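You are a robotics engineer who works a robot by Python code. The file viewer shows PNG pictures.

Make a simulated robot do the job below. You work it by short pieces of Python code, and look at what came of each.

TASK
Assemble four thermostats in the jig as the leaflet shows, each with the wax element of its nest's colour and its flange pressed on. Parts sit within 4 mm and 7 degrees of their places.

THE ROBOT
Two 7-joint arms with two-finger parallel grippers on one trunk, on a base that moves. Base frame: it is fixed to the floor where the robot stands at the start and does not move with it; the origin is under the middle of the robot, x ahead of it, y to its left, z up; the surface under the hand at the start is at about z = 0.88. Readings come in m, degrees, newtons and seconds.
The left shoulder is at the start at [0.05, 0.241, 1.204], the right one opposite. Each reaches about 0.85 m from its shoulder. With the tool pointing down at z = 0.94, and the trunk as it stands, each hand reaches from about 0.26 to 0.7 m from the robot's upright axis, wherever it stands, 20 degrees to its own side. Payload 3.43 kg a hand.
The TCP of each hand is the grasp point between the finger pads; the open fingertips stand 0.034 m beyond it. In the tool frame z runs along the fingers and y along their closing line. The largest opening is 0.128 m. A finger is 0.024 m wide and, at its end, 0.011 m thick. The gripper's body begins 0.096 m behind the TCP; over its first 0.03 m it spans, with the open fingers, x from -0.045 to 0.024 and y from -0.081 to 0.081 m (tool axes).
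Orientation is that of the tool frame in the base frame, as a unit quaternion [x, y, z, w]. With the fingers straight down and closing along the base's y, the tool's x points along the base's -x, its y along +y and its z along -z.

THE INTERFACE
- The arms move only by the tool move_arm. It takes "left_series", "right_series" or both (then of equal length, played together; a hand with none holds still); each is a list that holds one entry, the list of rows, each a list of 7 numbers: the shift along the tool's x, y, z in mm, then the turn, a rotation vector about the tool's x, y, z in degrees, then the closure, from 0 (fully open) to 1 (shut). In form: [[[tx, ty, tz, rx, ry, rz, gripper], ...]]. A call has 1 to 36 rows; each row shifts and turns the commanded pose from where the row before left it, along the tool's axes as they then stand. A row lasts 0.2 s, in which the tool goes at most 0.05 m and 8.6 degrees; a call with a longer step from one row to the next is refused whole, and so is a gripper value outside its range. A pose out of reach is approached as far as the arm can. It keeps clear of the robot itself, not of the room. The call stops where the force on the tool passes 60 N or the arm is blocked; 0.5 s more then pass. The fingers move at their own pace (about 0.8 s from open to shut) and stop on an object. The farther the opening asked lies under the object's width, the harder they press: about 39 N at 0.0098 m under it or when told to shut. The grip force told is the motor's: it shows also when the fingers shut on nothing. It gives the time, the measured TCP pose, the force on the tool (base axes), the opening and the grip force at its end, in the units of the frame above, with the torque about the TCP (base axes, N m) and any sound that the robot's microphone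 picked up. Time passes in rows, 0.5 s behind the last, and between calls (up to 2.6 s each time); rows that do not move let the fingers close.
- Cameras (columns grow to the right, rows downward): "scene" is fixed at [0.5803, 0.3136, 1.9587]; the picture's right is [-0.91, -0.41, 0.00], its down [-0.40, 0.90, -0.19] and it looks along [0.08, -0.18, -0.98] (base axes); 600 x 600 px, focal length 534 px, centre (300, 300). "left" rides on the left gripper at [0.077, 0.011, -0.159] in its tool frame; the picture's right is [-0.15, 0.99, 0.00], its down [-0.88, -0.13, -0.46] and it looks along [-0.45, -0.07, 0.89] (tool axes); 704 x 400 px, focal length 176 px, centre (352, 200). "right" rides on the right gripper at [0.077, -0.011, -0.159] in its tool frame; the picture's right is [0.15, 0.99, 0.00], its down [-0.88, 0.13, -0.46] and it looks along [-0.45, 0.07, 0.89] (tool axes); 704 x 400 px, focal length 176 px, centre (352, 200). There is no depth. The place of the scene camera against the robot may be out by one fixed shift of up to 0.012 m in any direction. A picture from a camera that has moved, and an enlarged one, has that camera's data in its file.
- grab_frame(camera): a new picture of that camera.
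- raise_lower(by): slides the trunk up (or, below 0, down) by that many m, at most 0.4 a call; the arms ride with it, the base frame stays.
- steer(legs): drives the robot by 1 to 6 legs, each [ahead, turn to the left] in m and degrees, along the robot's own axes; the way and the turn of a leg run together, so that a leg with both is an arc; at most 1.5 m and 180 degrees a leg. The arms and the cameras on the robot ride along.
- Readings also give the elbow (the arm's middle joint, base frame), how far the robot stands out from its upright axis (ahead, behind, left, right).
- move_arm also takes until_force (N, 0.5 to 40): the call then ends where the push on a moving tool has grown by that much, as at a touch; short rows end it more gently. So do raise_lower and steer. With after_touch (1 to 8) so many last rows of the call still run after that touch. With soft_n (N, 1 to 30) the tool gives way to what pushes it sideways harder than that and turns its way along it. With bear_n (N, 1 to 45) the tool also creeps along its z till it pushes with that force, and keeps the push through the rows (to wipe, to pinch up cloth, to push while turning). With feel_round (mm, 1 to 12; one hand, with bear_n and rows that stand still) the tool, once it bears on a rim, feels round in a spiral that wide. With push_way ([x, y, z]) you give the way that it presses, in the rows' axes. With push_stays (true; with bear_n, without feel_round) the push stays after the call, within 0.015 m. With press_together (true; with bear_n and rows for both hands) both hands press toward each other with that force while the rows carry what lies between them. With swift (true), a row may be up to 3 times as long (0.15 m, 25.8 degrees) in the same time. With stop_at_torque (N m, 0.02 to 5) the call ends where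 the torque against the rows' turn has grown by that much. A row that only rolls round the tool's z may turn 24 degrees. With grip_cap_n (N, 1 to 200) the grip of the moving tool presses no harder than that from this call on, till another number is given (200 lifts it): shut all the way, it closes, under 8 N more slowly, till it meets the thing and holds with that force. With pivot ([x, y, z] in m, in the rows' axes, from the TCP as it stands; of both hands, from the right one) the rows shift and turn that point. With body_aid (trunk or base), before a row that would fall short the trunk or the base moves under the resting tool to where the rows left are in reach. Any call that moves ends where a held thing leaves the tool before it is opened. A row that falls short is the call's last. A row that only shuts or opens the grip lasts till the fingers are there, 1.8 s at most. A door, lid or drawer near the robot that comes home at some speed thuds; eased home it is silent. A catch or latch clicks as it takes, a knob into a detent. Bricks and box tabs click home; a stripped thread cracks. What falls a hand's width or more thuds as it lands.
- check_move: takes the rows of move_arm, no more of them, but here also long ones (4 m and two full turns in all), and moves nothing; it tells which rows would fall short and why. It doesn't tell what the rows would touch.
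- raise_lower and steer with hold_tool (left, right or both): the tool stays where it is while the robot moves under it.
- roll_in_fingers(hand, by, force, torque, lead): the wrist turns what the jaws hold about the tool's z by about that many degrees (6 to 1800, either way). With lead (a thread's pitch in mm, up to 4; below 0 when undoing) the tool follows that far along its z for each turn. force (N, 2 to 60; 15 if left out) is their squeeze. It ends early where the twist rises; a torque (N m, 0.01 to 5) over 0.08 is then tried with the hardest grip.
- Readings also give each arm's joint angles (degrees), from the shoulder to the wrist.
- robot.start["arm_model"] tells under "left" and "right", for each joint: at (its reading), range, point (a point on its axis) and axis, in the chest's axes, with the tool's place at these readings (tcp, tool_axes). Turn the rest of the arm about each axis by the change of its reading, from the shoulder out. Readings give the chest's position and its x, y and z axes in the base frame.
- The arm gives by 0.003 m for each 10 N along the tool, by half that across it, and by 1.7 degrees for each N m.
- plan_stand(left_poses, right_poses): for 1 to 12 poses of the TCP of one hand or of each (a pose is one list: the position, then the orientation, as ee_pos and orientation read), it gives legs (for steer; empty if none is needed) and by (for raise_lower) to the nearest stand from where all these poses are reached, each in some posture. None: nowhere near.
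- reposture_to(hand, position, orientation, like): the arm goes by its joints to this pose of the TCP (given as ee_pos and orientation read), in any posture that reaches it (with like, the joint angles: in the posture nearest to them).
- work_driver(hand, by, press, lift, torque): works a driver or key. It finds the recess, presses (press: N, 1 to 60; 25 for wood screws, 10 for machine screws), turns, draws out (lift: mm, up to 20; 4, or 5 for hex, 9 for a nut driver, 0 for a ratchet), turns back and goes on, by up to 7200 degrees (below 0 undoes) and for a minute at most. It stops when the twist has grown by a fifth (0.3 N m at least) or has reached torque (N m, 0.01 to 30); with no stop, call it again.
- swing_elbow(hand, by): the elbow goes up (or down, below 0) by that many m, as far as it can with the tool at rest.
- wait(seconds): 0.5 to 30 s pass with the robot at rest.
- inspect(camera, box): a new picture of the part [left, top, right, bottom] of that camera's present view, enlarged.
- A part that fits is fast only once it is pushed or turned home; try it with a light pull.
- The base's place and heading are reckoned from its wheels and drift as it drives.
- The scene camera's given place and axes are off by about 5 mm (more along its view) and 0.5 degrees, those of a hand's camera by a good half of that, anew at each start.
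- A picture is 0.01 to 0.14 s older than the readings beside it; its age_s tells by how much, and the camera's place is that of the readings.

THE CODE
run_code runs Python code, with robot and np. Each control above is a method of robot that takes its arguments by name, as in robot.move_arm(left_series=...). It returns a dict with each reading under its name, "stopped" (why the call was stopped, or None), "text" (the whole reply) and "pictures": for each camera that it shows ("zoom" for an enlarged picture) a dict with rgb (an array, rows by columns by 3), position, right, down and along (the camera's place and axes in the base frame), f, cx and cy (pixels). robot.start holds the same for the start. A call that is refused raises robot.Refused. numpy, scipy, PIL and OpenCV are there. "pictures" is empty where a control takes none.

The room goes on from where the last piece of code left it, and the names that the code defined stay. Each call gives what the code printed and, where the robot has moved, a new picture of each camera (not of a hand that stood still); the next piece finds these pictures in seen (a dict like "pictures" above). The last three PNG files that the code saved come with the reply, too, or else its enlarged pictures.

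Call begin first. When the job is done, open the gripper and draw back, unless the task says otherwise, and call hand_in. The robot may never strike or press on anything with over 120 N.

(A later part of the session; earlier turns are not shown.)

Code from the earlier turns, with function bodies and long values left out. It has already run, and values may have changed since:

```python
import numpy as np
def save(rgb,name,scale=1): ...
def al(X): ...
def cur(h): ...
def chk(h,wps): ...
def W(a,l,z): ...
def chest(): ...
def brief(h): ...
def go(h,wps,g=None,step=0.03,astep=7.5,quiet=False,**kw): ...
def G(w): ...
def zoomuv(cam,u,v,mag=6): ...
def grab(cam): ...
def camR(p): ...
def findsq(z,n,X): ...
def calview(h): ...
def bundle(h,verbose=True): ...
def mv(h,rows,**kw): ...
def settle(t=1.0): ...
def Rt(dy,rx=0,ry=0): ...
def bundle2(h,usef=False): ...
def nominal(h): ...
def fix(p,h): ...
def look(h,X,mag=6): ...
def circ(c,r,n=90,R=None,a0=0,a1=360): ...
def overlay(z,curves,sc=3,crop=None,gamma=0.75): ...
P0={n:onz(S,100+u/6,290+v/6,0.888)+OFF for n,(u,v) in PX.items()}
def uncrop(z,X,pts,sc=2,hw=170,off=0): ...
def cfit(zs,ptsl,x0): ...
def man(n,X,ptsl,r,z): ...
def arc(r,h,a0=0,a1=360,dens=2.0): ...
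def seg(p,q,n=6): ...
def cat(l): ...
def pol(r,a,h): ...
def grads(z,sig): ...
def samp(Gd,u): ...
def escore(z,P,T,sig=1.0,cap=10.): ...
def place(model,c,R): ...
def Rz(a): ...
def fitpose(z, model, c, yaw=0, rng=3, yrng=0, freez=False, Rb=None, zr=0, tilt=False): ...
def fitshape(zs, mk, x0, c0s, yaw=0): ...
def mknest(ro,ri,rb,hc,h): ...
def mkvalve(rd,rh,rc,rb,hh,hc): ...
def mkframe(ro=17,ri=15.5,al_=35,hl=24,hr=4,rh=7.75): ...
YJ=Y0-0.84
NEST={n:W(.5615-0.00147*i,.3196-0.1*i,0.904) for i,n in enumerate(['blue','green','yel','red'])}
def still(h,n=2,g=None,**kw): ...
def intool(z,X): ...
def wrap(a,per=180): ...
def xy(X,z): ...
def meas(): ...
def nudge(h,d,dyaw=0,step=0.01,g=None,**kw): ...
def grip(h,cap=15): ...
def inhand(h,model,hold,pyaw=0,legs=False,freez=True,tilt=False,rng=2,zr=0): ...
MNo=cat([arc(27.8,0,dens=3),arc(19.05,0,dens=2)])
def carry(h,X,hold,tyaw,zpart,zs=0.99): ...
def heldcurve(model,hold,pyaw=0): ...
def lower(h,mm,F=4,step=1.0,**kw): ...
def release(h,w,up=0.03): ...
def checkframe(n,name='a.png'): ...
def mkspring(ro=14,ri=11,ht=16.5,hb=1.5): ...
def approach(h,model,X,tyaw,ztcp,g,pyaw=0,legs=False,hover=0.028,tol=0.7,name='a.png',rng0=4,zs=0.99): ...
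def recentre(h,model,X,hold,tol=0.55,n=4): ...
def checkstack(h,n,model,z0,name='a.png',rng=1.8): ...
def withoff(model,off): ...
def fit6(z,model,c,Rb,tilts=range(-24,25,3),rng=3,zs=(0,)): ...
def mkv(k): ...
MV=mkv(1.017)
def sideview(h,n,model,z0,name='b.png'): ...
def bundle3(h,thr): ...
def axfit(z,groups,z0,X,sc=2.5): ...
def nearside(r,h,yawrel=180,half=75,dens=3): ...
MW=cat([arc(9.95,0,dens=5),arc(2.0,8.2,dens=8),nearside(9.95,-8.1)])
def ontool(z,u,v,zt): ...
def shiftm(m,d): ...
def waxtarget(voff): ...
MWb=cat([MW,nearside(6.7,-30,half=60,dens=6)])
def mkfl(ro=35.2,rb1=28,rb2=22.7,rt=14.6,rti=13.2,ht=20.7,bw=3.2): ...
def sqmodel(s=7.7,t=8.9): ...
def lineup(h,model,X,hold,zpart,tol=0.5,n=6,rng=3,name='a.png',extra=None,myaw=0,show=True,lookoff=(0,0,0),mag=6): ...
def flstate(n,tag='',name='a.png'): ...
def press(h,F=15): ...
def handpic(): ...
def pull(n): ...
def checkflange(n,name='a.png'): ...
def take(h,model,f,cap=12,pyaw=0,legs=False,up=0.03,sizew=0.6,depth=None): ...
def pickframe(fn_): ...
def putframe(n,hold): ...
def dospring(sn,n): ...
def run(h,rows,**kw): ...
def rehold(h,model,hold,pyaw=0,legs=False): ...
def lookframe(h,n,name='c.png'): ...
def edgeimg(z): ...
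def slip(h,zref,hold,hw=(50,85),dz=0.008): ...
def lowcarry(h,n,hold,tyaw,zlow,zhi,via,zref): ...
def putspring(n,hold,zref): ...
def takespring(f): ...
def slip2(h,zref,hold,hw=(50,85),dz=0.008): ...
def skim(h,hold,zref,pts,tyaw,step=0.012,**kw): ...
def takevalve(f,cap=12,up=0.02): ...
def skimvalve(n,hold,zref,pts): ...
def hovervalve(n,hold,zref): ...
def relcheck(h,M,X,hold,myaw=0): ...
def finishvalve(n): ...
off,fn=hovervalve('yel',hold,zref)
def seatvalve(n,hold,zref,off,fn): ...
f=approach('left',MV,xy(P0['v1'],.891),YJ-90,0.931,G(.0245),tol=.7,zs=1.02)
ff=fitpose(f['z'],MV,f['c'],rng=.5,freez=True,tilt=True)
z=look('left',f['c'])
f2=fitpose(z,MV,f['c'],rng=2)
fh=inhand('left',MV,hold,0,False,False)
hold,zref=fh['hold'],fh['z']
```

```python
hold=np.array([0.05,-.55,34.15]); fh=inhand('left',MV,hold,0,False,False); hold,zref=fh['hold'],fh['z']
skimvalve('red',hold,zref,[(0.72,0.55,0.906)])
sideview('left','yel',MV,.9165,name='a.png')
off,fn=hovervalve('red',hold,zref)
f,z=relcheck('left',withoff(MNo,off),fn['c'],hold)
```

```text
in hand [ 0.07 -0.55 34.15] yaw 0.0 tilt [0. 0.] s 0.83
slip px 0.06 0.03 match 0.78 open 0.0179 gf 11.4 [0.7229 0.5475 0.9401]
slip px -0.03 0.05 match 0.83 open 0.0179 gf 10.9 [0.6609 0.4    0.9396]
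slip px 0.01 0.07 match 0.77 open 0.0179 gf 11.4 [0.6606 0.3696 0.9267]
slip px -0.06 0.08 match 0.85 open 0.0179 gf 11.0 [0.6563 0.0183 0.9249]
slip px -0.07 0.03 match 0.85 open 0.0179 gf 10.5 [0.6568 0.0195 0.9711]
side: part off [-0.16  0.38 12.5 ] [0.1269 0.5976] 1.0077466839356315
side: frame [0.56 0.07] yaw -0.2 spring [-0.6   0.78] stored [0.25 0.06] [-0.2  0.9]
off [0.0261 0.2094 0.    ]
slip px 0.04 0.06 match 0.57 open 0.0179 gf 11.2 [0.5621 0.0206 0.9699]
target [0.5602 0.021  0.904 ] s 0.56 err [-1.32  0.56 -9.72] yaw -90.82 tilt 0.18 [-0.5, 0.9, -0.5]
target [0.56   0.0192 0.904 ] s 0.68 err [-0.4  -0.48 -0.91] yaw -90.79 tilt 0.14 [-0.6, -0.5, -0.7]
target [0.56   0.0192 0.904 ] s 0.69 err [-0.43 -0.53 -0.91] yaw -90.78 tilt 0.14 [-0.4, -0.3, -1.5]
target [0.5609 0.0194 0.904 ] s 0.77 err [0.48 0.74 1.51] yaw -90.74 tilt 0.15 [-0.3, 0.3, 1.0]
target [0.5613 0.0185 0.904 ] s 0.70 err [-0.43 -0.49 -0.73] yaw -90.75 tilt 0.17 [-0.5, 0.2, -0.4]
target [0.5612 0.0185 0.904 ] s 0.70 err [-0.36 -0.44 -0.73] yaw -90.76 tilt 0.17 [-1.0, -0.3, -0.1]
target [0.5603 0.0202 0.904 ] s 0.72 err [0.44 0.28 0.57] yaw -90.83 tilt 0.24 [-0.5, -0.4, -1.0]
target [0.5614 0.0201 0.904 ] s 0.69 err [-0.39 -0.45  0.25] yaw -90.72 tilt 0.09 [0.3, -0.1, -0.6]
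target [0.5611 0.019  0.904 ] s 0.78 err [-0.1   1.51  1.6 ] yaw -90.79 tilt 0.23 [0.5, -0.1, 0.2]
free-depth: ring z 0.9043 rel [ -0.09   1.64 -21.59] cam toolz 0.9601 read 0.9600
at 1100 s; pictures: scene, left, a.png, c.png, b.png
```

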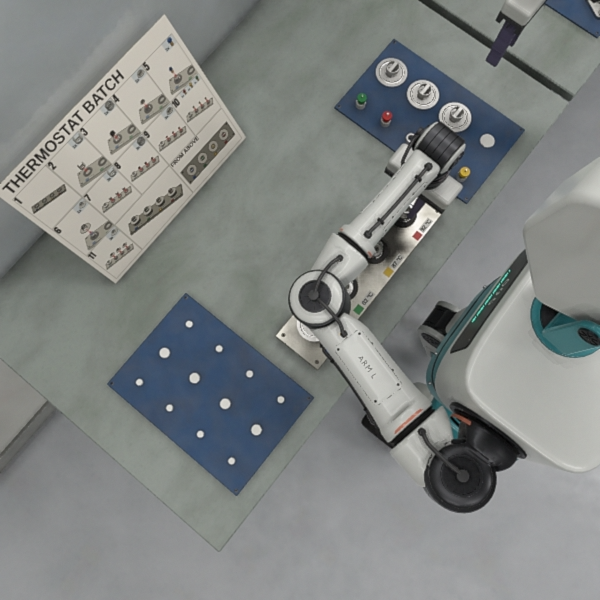

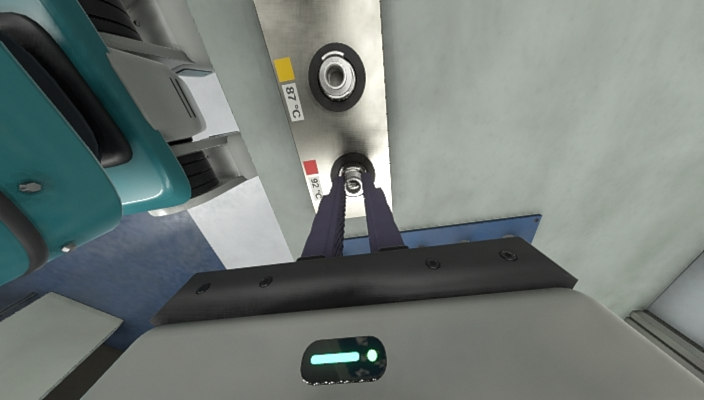

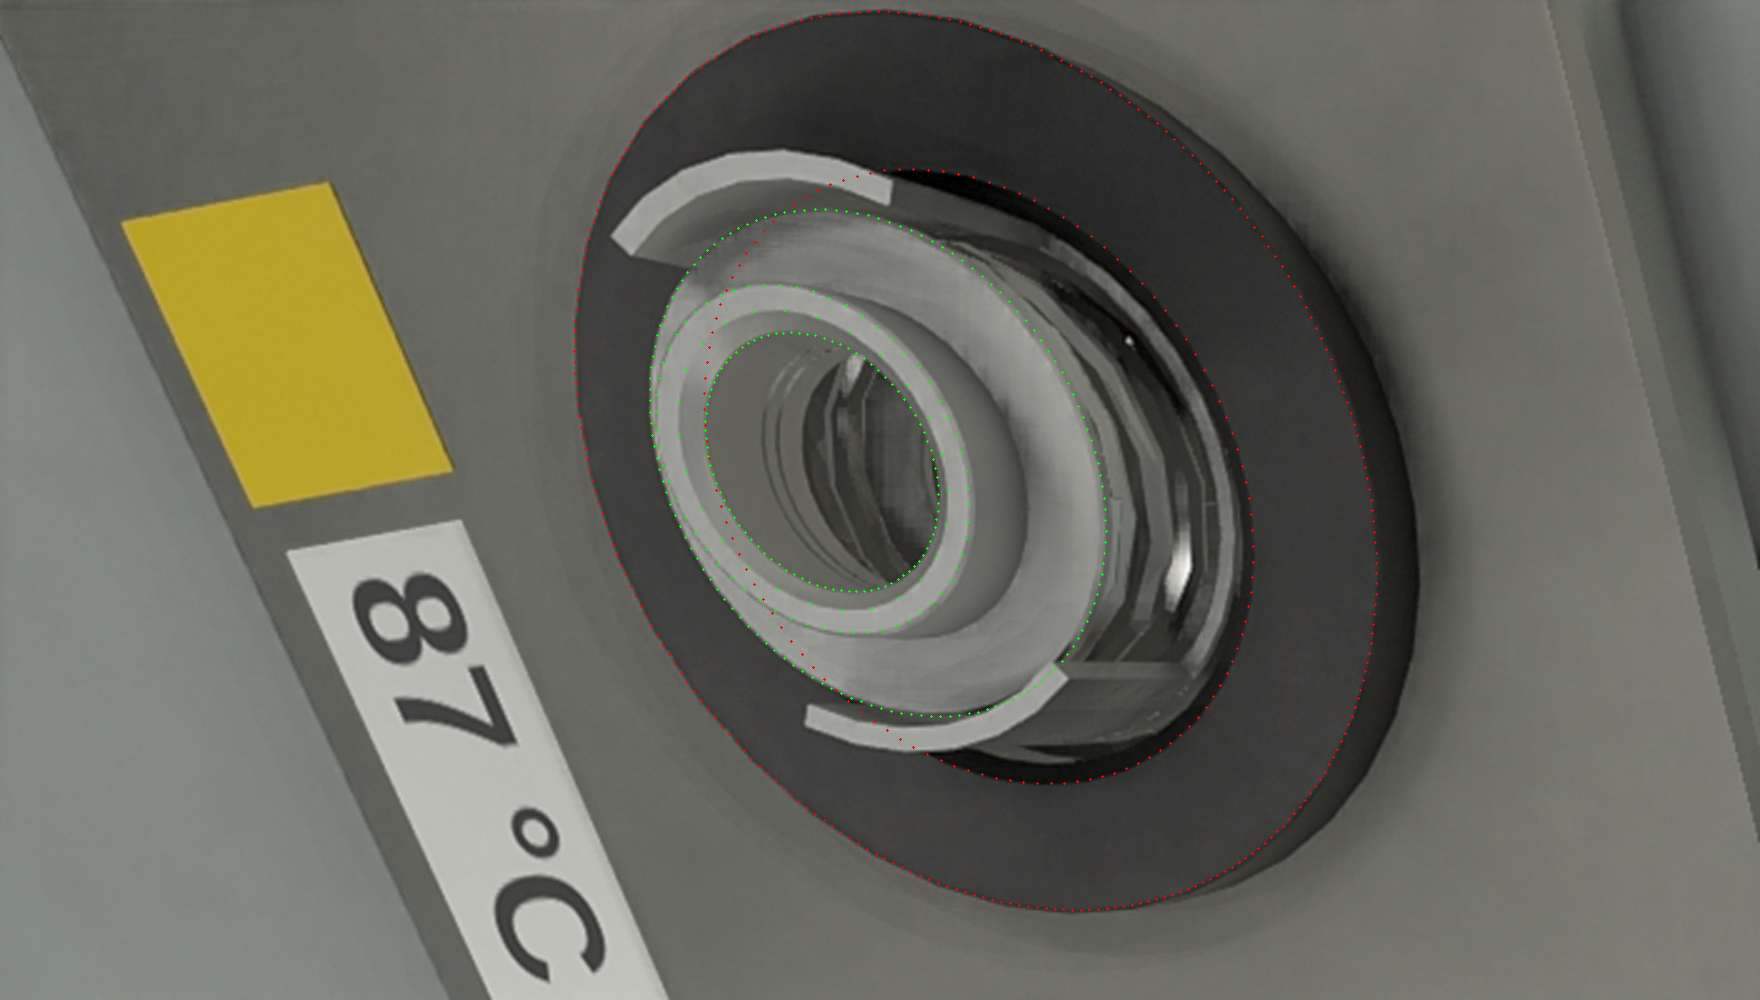

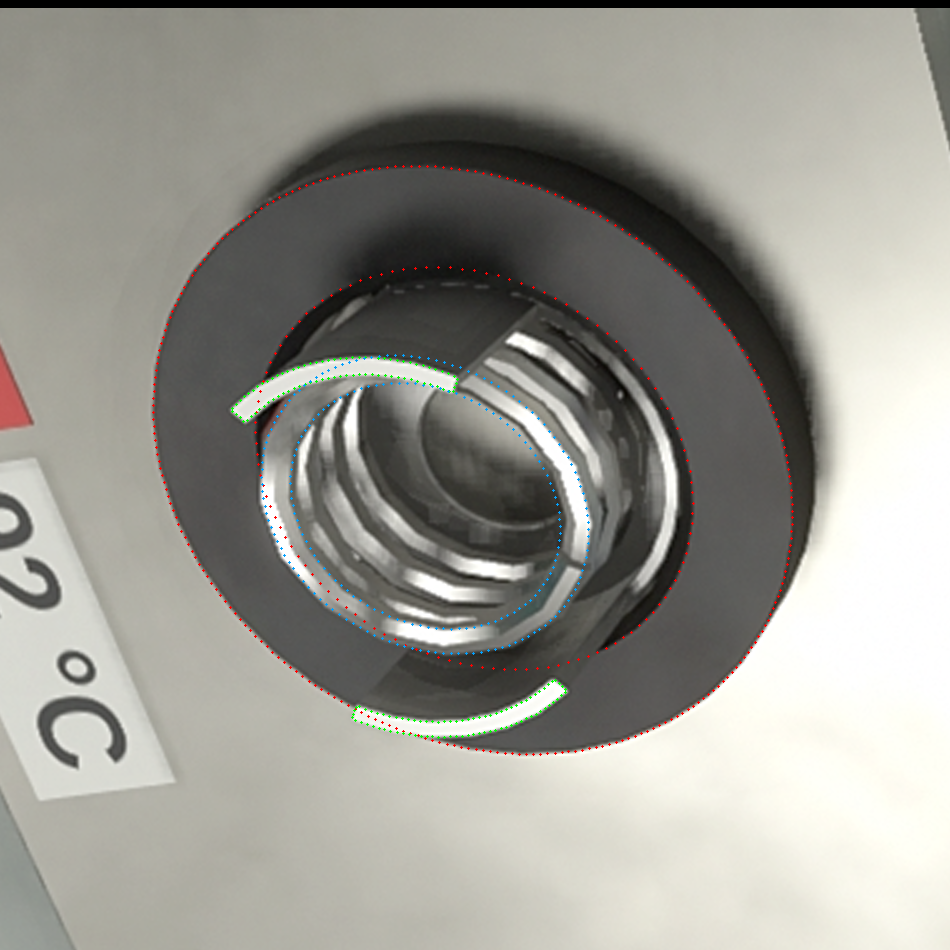

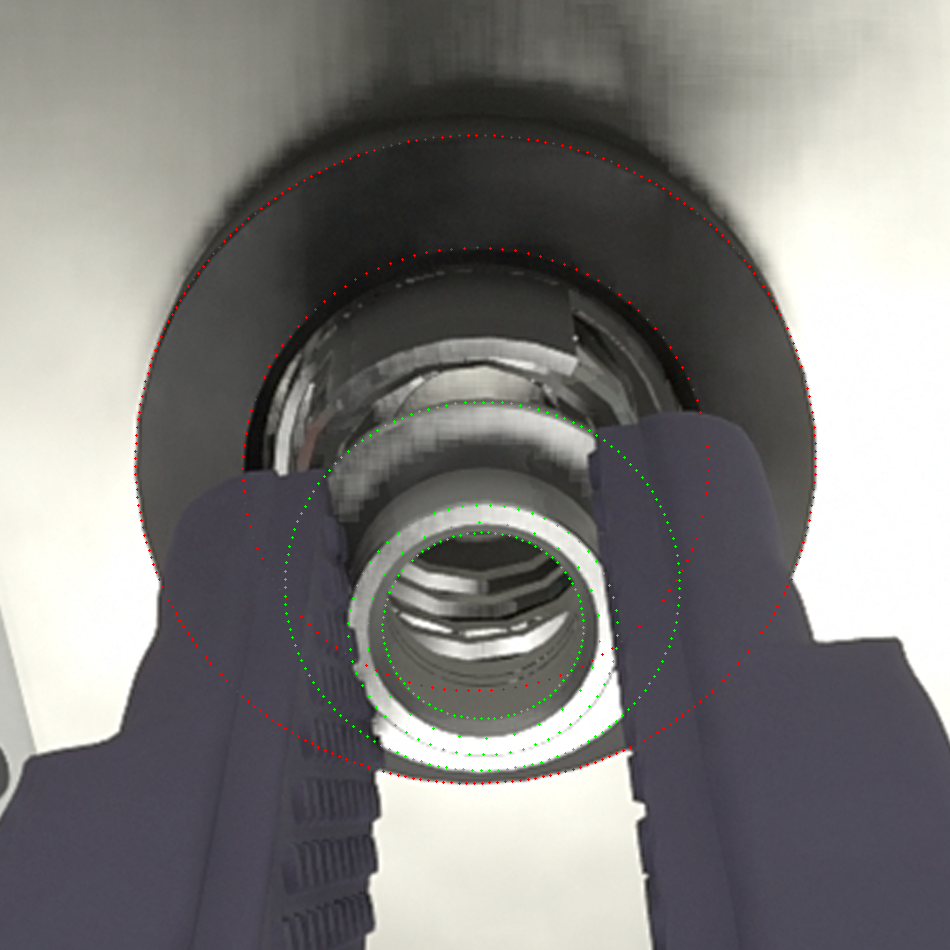

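```python
fn=lineup('left',withoff(MNo,off),NEST['red']+off,hold,0.9270,tol=.45,n=9,extra=heldcurve(MV,hold),name='b.png')
f,z=relcheck('left',withoff(MNo,off),fn['c'],hold)
```

```text
target [0.5611 0.019  0.904 ] s 0.78 err [-0.14  1.5   1.1 ] yaw -90.78 tilt 0.23 [1.1, -0.1, -0.3]
target [0.5592 0.0191 0.904 ] s 0.68 err [ 0.16 -0.91 -1.7 ] yaw -90.70 tilt 0.22 [-0.8, -0.3, 0.6]
target [0.5613 0.0196 0.904 ] s 0.77 err [-0.26  0.43  0.69] yaw -90.83 tilt 0.23 [0.1, 0.3, 0.0]
target [0.5612 0.0196 0.904 ] s 0.76 err [-0.31  0.34  0.69] yaw -90.83 tilt 0.22 [-0.7, -0.4, -0.2]
target [0.5612 0.0197 0.904 ] s 0.77 err [-0.35  0.51  0.69] yaw -90.83 tilt 0.22 [0.7, -0.3, -0.5]
target [0.5612 0.0196 0.904 ] s 0.75 err [0.28 0.01 0.29] yaw -90.83 tilt 0.22 [0.2, 0.2, -0.1]
free-depth: ring z 0.9040 rel [  0.28   0.   -22.74] cam toolz 0.9609 read 0.9611
at 1108 s; pictures: scene, b.png
```

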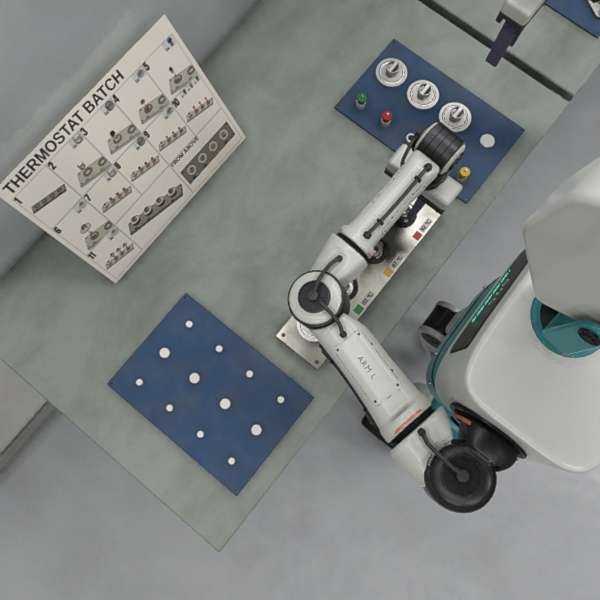

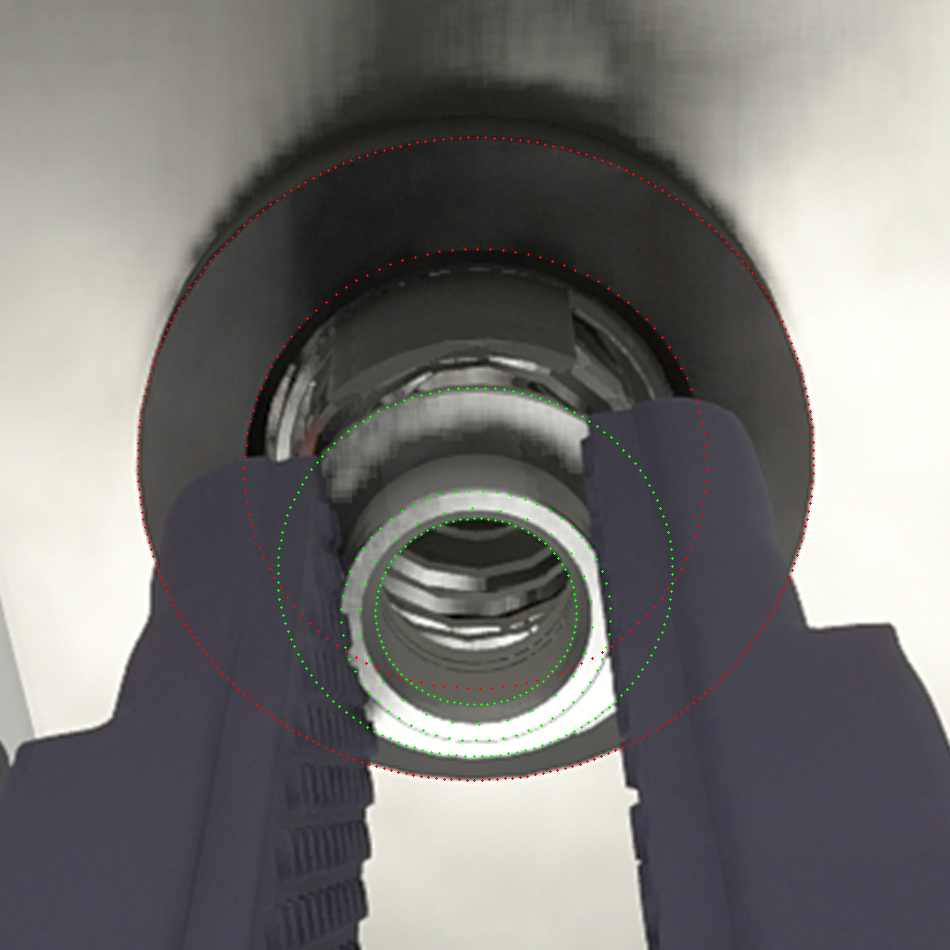

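```python
seatvalve('red',hold,zref,off,fn)
```

```text
left: al=[0.5605 0.0215 0.9577] yaw=-90.79 tilt=0.16 F=[0.0, 0.2, 0.8] T=[-0.02, -0.02, -0.01] open=0.0179 gf=11.3 stop=stopped in row 12 (left hand): the force on the tool changed by as much as was asked; the commanded pose now lies on the row's line, as far along as the tool got | left joints allow a turn about the tool's z of: [170.0, -170.0] / stopped in row 12 (left hand): the force on the tool changed by as much as was asked; the commanded pose now lies on the row's line, as far along as the tool got
  then [0.5604 0.0216 0.9578] [-0.8, -0.9, 0.3]
slip px 0.01 -0.05 match 0.55 open 0.0179 gf 11.1 [0.5604 0.0216 0.9578]
free-depth: ring z 0.9050 rel [  0.97  -0.35 -17.79] cam toolz 0.9570 read 0.9578
NOT SEATED 17.79366418382844
at 1112 s; pictures: scene, left, b.png
```

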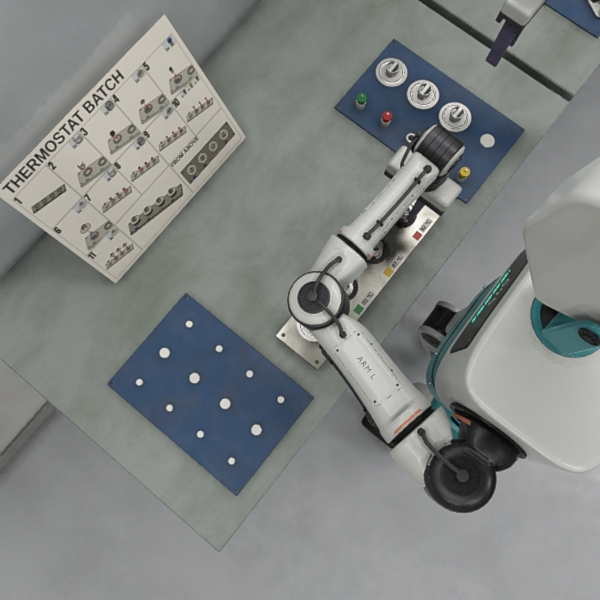

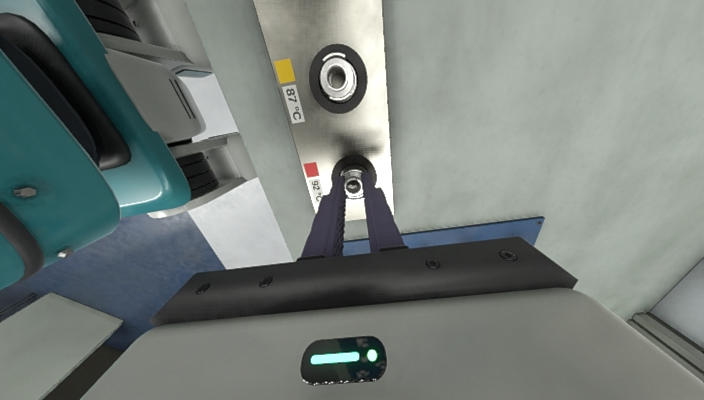

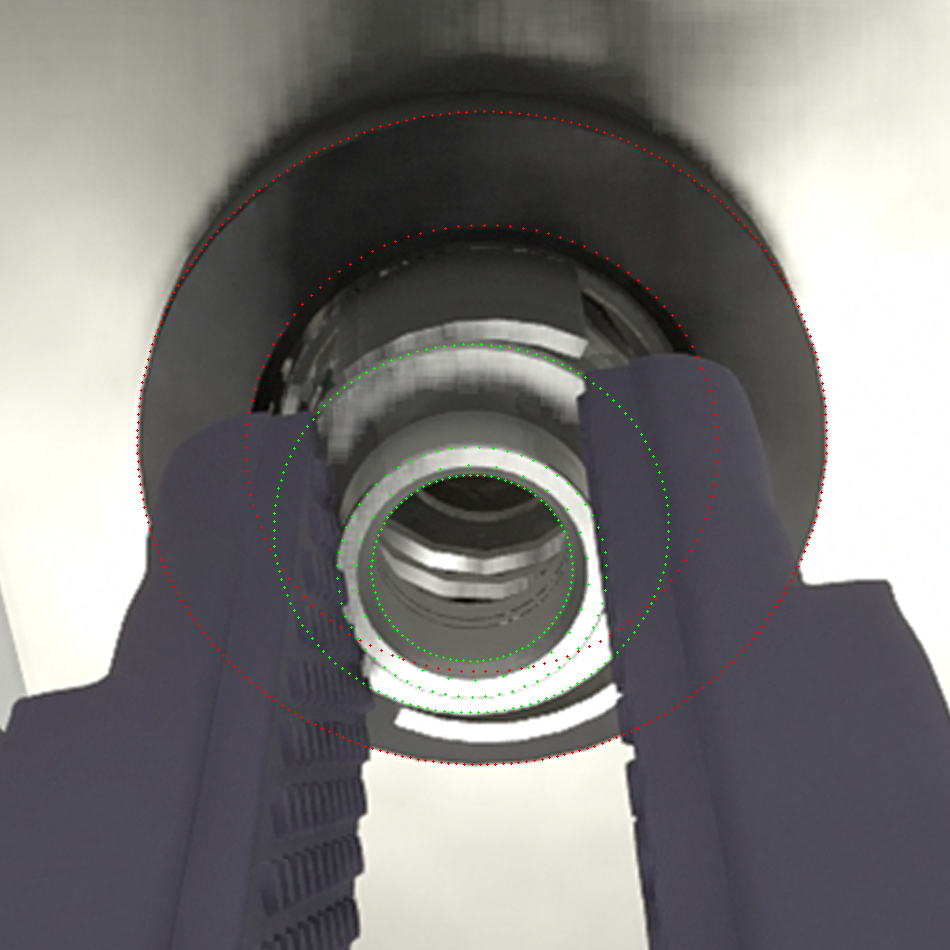

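```python
nudge('left',[0,0,0.002],step=0.001); settle(0.6)
off=W(.0002,.0,0)
fn=lineup('left',withoff(MNo,off),NEST['red']+off,hold,0.9252,tol=.4,n=9,extra=heldcurve(MV,hold),name='b.png')
f,z=relcheck('left',withoff(MNo,off),fn['c'],hold)
```

```text
target [0.5601 0.0186 0.904 ] s 0.68 err [ 0.97 -1.38 -0.81] yaw -90.87 tilt 0.21 [-0.3, -0.3, -0.2]
target [0.5621 0.0199 0.904 ] s 0.71 err [ 0.43 -0.53 -0.6 ] yaw -90.86 tilt 0.29 [-0.2, 0.4, -0.3]
target [0.5605 0.0196 0.904 ] s 0.68 err [ 0.38 -0.54  0.23] yaw -90.78 tilt 0.18 [0.5, -0.4, 1.3]
target [0.5614 0.0188 0.904 ] s 0.76 err [-0.14  0.63  1.22] yaw -90.78 tilt 0.19 [0.6, 0.4, -0.1]
target [0.5613 0.0189 0.904 ] s 0.76 err [-0.16  0.63  1.32] yaw -90.77 tilt 0.19 [0.2, -0.1, 0.5]
target [0.5618 0.0203 0.904 ] s 0.74 err [ 0.43 -0.34 -0.11] yaw -90.79 tilt 0.20 [0.3, 0.2, 0.1]
target [0.561 0.019 0.904] s 0.74 err [-0.98 -0.14 -0.18] yaw -90.76 tilt 0.15 [0.1, 0.2, -0.6]
target [0.5614 0.0204 0.904 ] s 0.77 err [-0.16  0.55  0.02] yaw -90.85 tilt 0.12 [-0.7, 0.2, -0.4]
target [0.5614 0.0204 0.904 ] s 0.75 err [-0.19  0.54  0.02] yaw -90.85 tilt 0.12 [0.5, -0.1, 0.5]
free-depth: ring z 0.9050 rel [ -0.17   1.01 -20.16] cam toolz 0.9593 read 0.9597
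at 1126 s; pictures: scene, b.png
```

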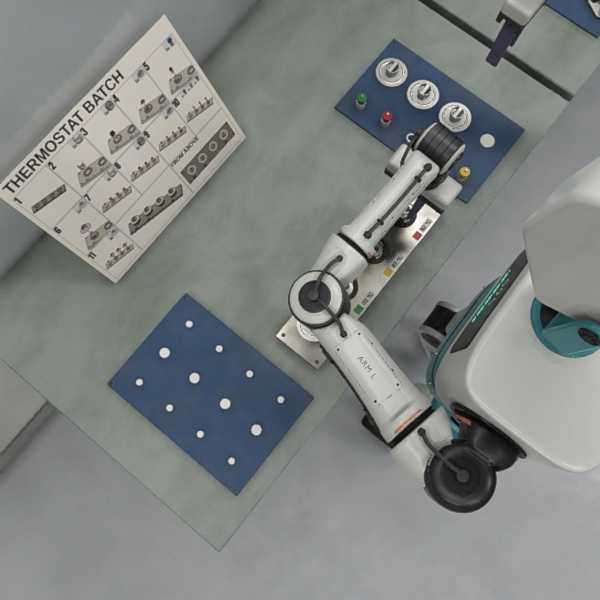

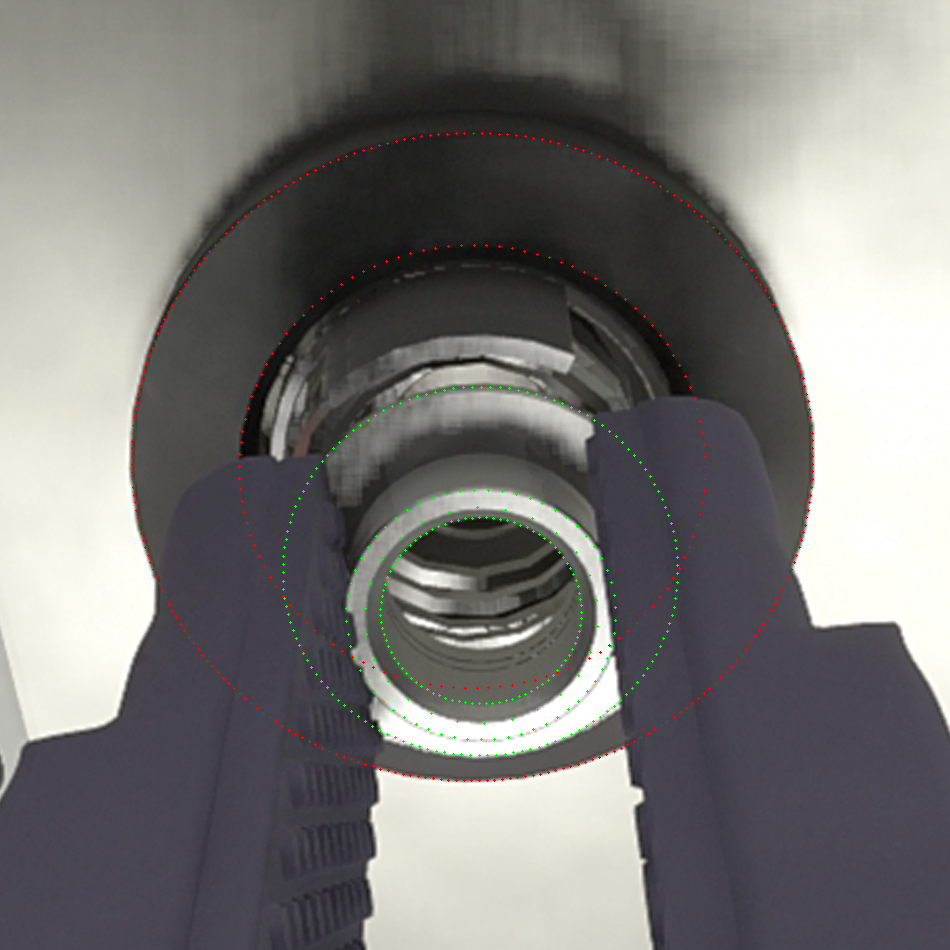

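```python
def seatvalve2(n,hold,zref,off,fn,mm):
    r=lower('left',mm,F=2,step=.6)
    d,z=slip2('left',zref,hold,hw=(45,50),dz=.006)
    f,z=relcheck('left',withoff(MNo,off),fn['c'],hold)
    save(overlay(z,[f['P']]+heldcurve(MV,hold)(z),2.5,(fn['c'],190)),'b.png')
    h=(z['toolp']+z['toolR'].apply(hold/1000)-f['c'])[2]*1000
    if h<13.5 and np.abs(d).max()<1.2: finishvalve(n)
    else: print('NOT SEATED',h)
seatvalve2('red',hold,zref,off,fn,11.5)
```

```text
left: al=[0.5601 0.0202 0.951 ] yaw=-90.79 tilt=0.32 F=[-0.1, 0.4, -0.3] T=[0.03, 0.01, 0.0] open=0.0179 gf=11.3 stop=stopped in row 17 (left hand): the force on the tool changed by as much as was asked; the commanded pose now lies on the row's line, as far along as the tool got | left joints allow a turn about the tool's z of: [170.0, -170.0] / stopped in row 17 (left hand): the force on the tool changed by as much as was asked; the commanded pose now lies on the row's line, as far along as the tool got
  then [0.5601 0.0202 0.951 ] [0.4, 0.1, -0.1]
slip px -0.05 0.05 match 0.62 open 0.0179 gf 11.5 [0.5601 0.0202 0.951 ]
free-depth: ring z 0.9051 rel [  0.52   0.14 -11.73] cam toolz 0.9510 read 0.9510
left: al=[0.5601 0.0202 0.951 ] yaw=-90.79 tilt=0.32 F=[-0.2, -0.4, -0.7] T=[0.01, 0.02, 0.03] open=0.0342 gf=0.0 stop=None | left joints allow a turn about the tool's z of: [170.0, -170.0]
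nest [0.5612 0.0186 0.904 ] frame off [0.21 0.07] yaw off -0.1 part off [-0.35  0.25] s 1.37
free depth: valve rel ring [-0.44 -0.51 10.53] tilt [-1.2  0.7]
at 1134 s; pictures: scene, left, b.png, a.png
```

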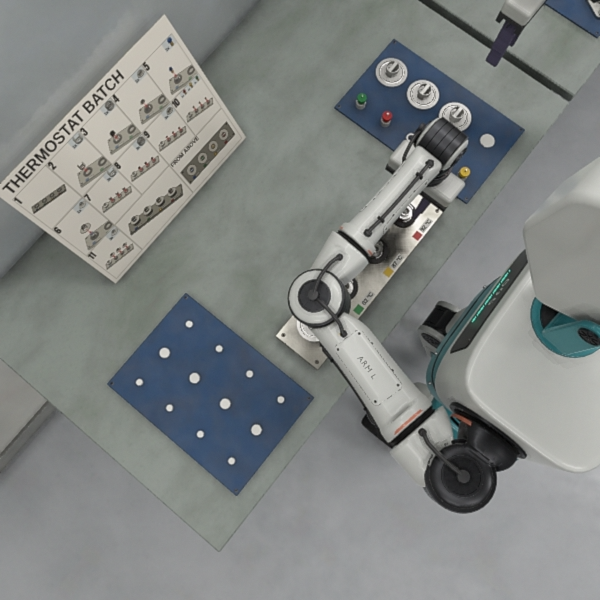

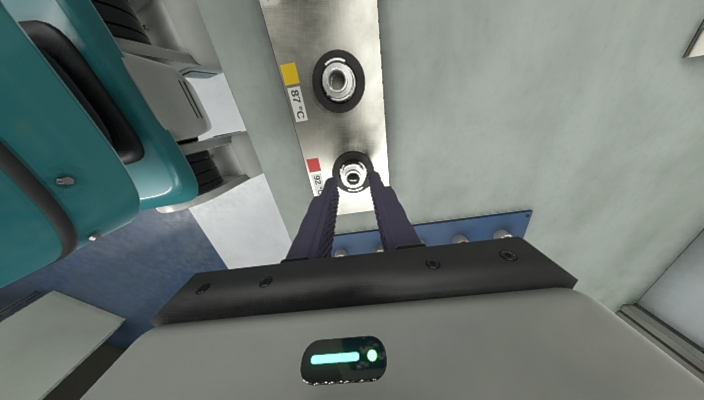

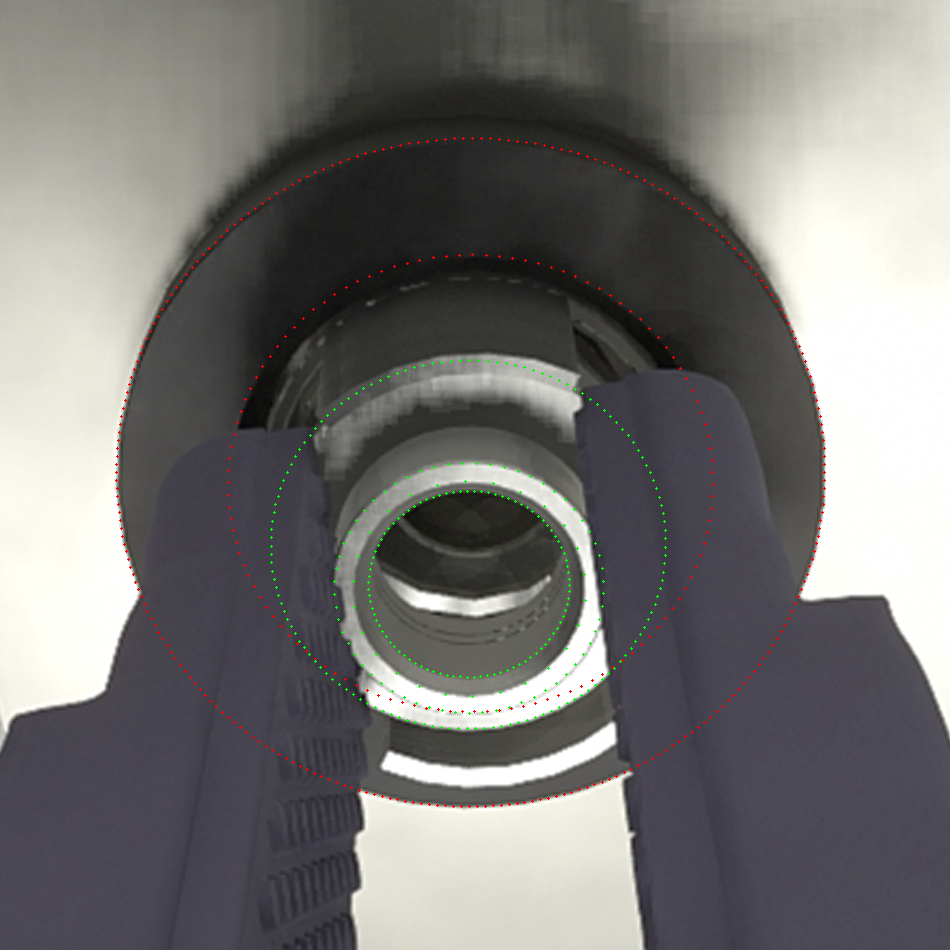

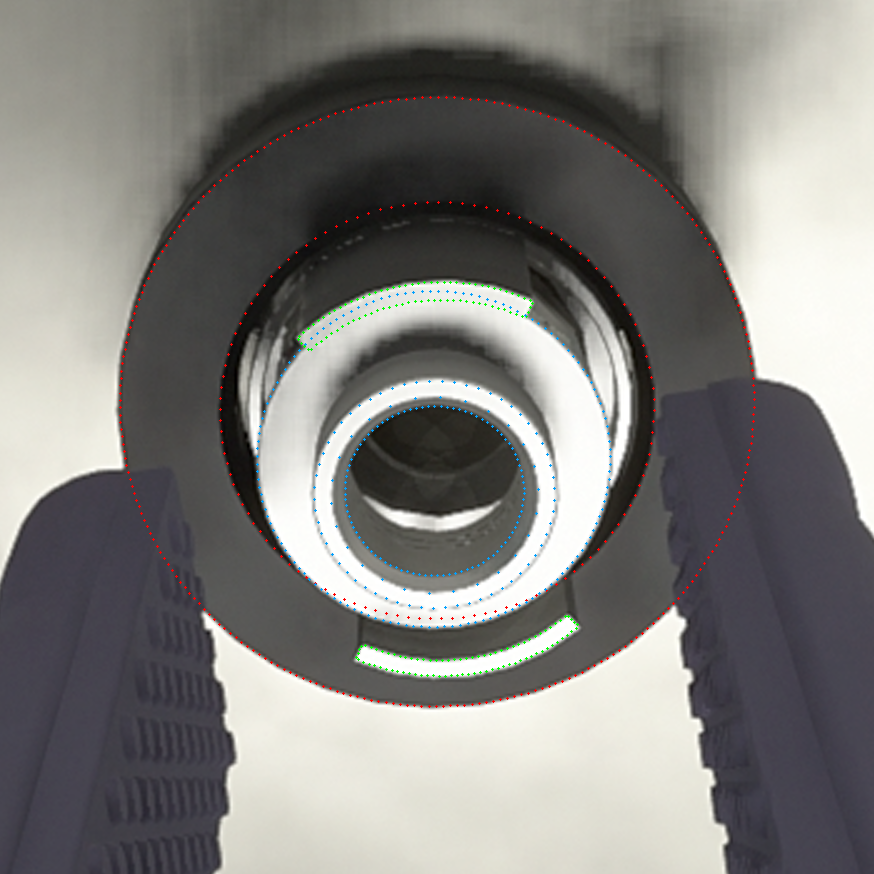

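```python
p,R=cur('left')
go('left',[(xy(p,1.06),R),(W(.58,.60,1.06),R)],g=G(.044),step=0.03)
Xg=xy(P0['green'],.9166); print(chk('right',[(xy(Xg,1.08),YJ),(xy(Xg,0.9435),YJ)]))
```

```text
left: al=[0.5791 0.6005 1.063 ] yaw=-90.95 tilt=0.32 F=[1.1, 0.0, -0.3] T=[0.0, -0.01, 0.0] open=0.0442 gf=0.0 stop=None | left joints allow a turn about the tool's z of: [100.0, -230.0]
every row is in reach
at 1139 s; pictures: scene, left
```

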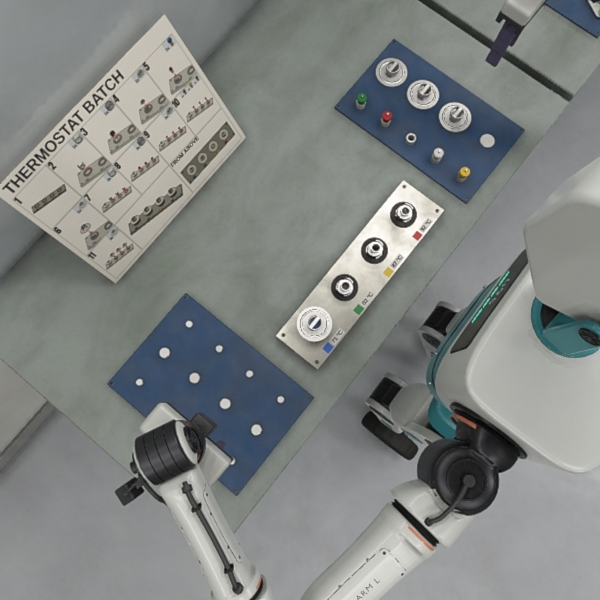

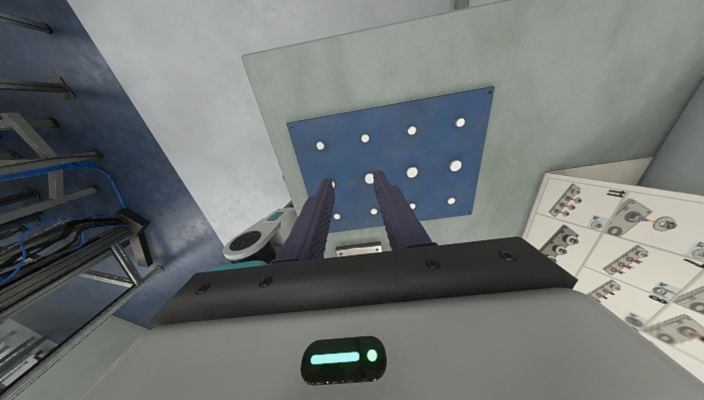

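```python
f=approach('right',MW,Xg,YJ,0.9435,G(.034),pyaw=YJ,hover=.025,zs=1.03)
print(brief('right'))
ff=fitpose(f['z'],MW,f['c'],yaw=YJ,rng=.5,freez=True,tilt=True); print(al(ff['c']),ff['tilt'],ff['s'])
```

```text
part [ 0.786  -0.1321  0.9166] yaw -0.8 s 0.89 err [ 2.47 -1.63 -1.59] eyaw 0.3 tilt 0.10
part [ 0.7864 -0.1324  0.9166] yaw -0.8 s 0.89 err [ 0.23 -0.66 -0.33] eyaw 0.2 tilt 0.05
part [ 0.7851 -0.1326  0.9166] yaw -0.8 s 0.82 err [ 1.35  0.64 -0.3 ] eyaw 0.2 tilt 0.05
part [ 0.7857 -0.133   0.9166] yaw -0.8 s 0.45 err [-2.   -0.65 -1.84] eyaw 0.3 tilt 0.05
part [ 0.7861 -0.133   0.9166] yaw -0.8 s 0.79 err [ 1.61 -0.28  1.69] eyaw 0.3 tilt 0.03
part [ 0.7859 -0.1324  0.9166] yaw -0.8 s 0.78 err [ 1.24 -0.33  1.49] eyaw 0.2 tilt 0.04
part [ 0.7868 -0.1323  0.9166] yaw -0.8 s 0.79 err [ 0.3  -0.07 -0.72] eyaw 0.3 tilt 0.08
right: al=[ 0.787  -0.1316  0.9445] yaw=-1.08 tilt=0.00 F=[-0.2, 0.5, 0.1] T=[0.01, 0.0, 0.01] open=0.0341 gf=0.1 stop=None
[ 0.787  -0.1323  0.916 ] [-0.0526  0.0086] 0.7960009538093548
at 1156 s; pictures: scene, right, a.png
```

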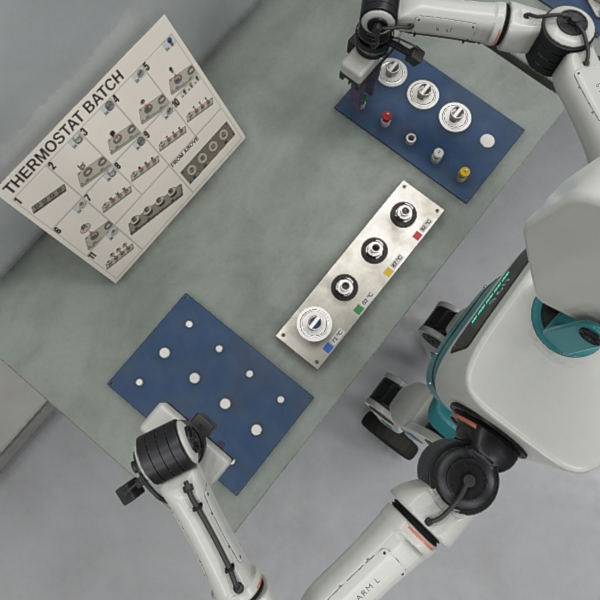

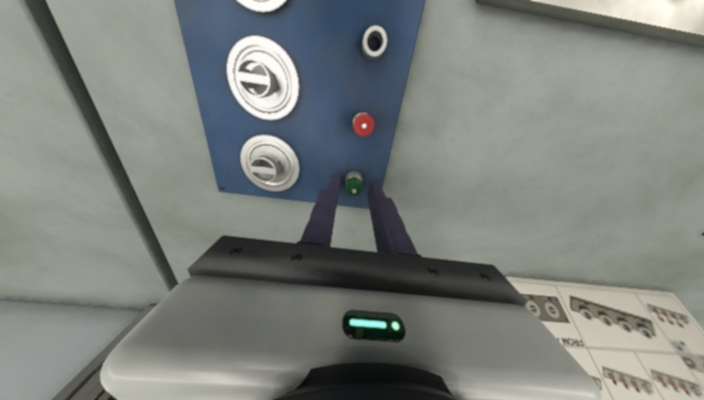

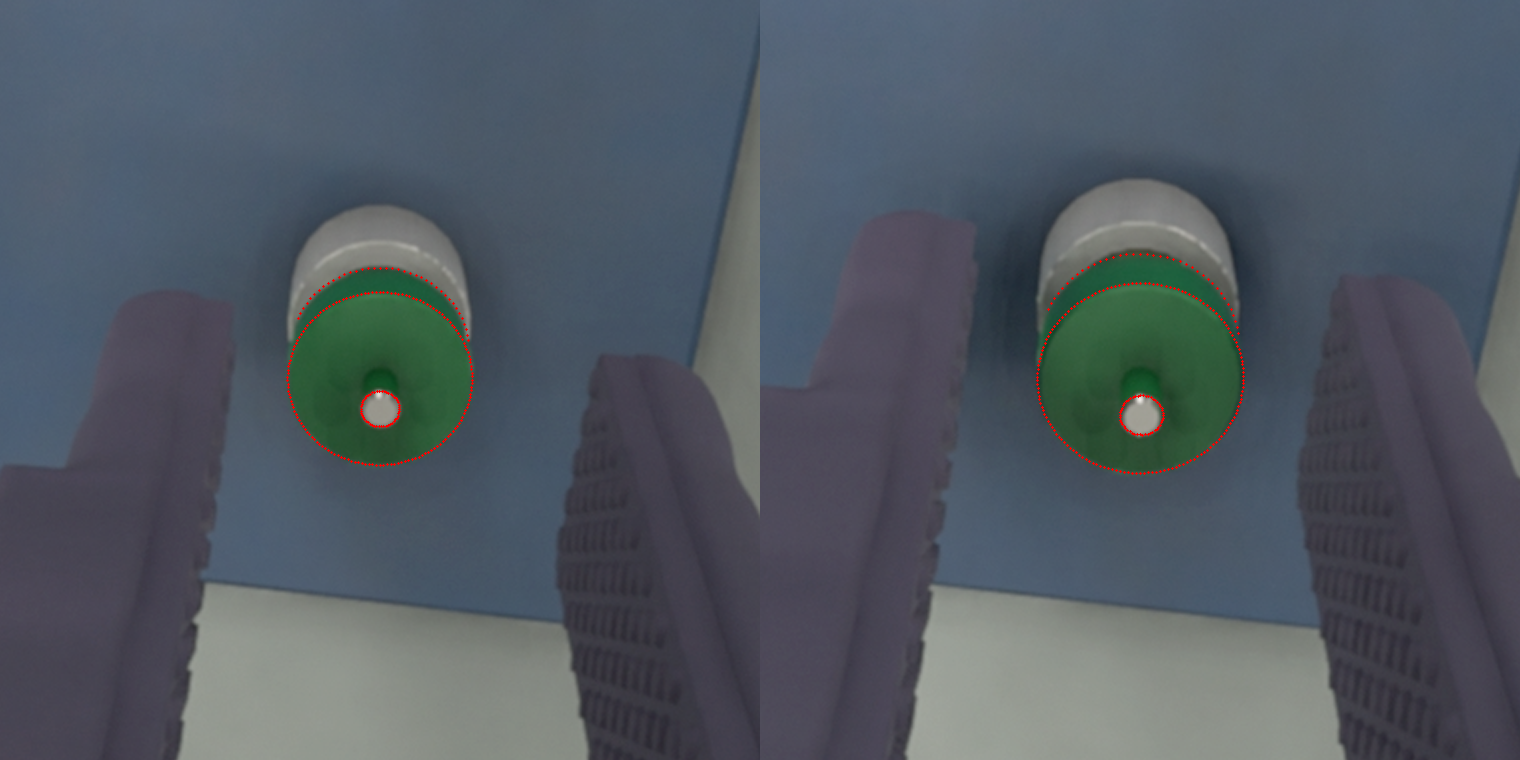

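```python
def takewax(f,cap=13):
    hold=take('right',MW,f,cap=cap,up=.036,sizew=.4)
    fb=inhand('right',MWb,hold,0,False,False,True)
    fh=inhand('right',MW,hold,0,False,False)
    save(overlay(fb['z'],[fb['P']],3,(fb['c'],150)),'b.png')
    return fh['hold'],fh['z'],fb
hold,zref,fb=takewax(f)
```

```text
right: al=[ 0.787  -0.1316  0.9444] yaw=-1.08 tilt=0.00 F=[0.5, 0.4, 0.3] T=[-0.01, 0.0, -0.02] open=0.0191 gf=11.4 stop=None | right joints allow a turn about the tool's z of: [320.0, -20.0]
right: al=[ 0.7856 -0.1315  0.9797] yaw=-1.08 tilt=0.00 F=[-0.2, 0.2, 0.0] T=[0.01, -0.01, 0.01] open=0.0191 gf=10.8 stop=None
in hand [-0.79 -0.43 28.67] yaw 0.0 tilt [0.1 0.3] s 0.81
depth cam 27.61 tcp 27.90 size 28.67
in hand [-0.57 -0.48 28.12] yaw 0.0 tilt [0. 0.] s 0.82
in hand [-0.58 -0.46 28.12] yaw 0.0 tilt [-0.1 -0.5] s 0.79
in hand [-0.56 -0.47 28.12] yaw 0.0 tilt [0. 0.] s 0.80
at 1162 s; pictures: scene, right, b.png
```

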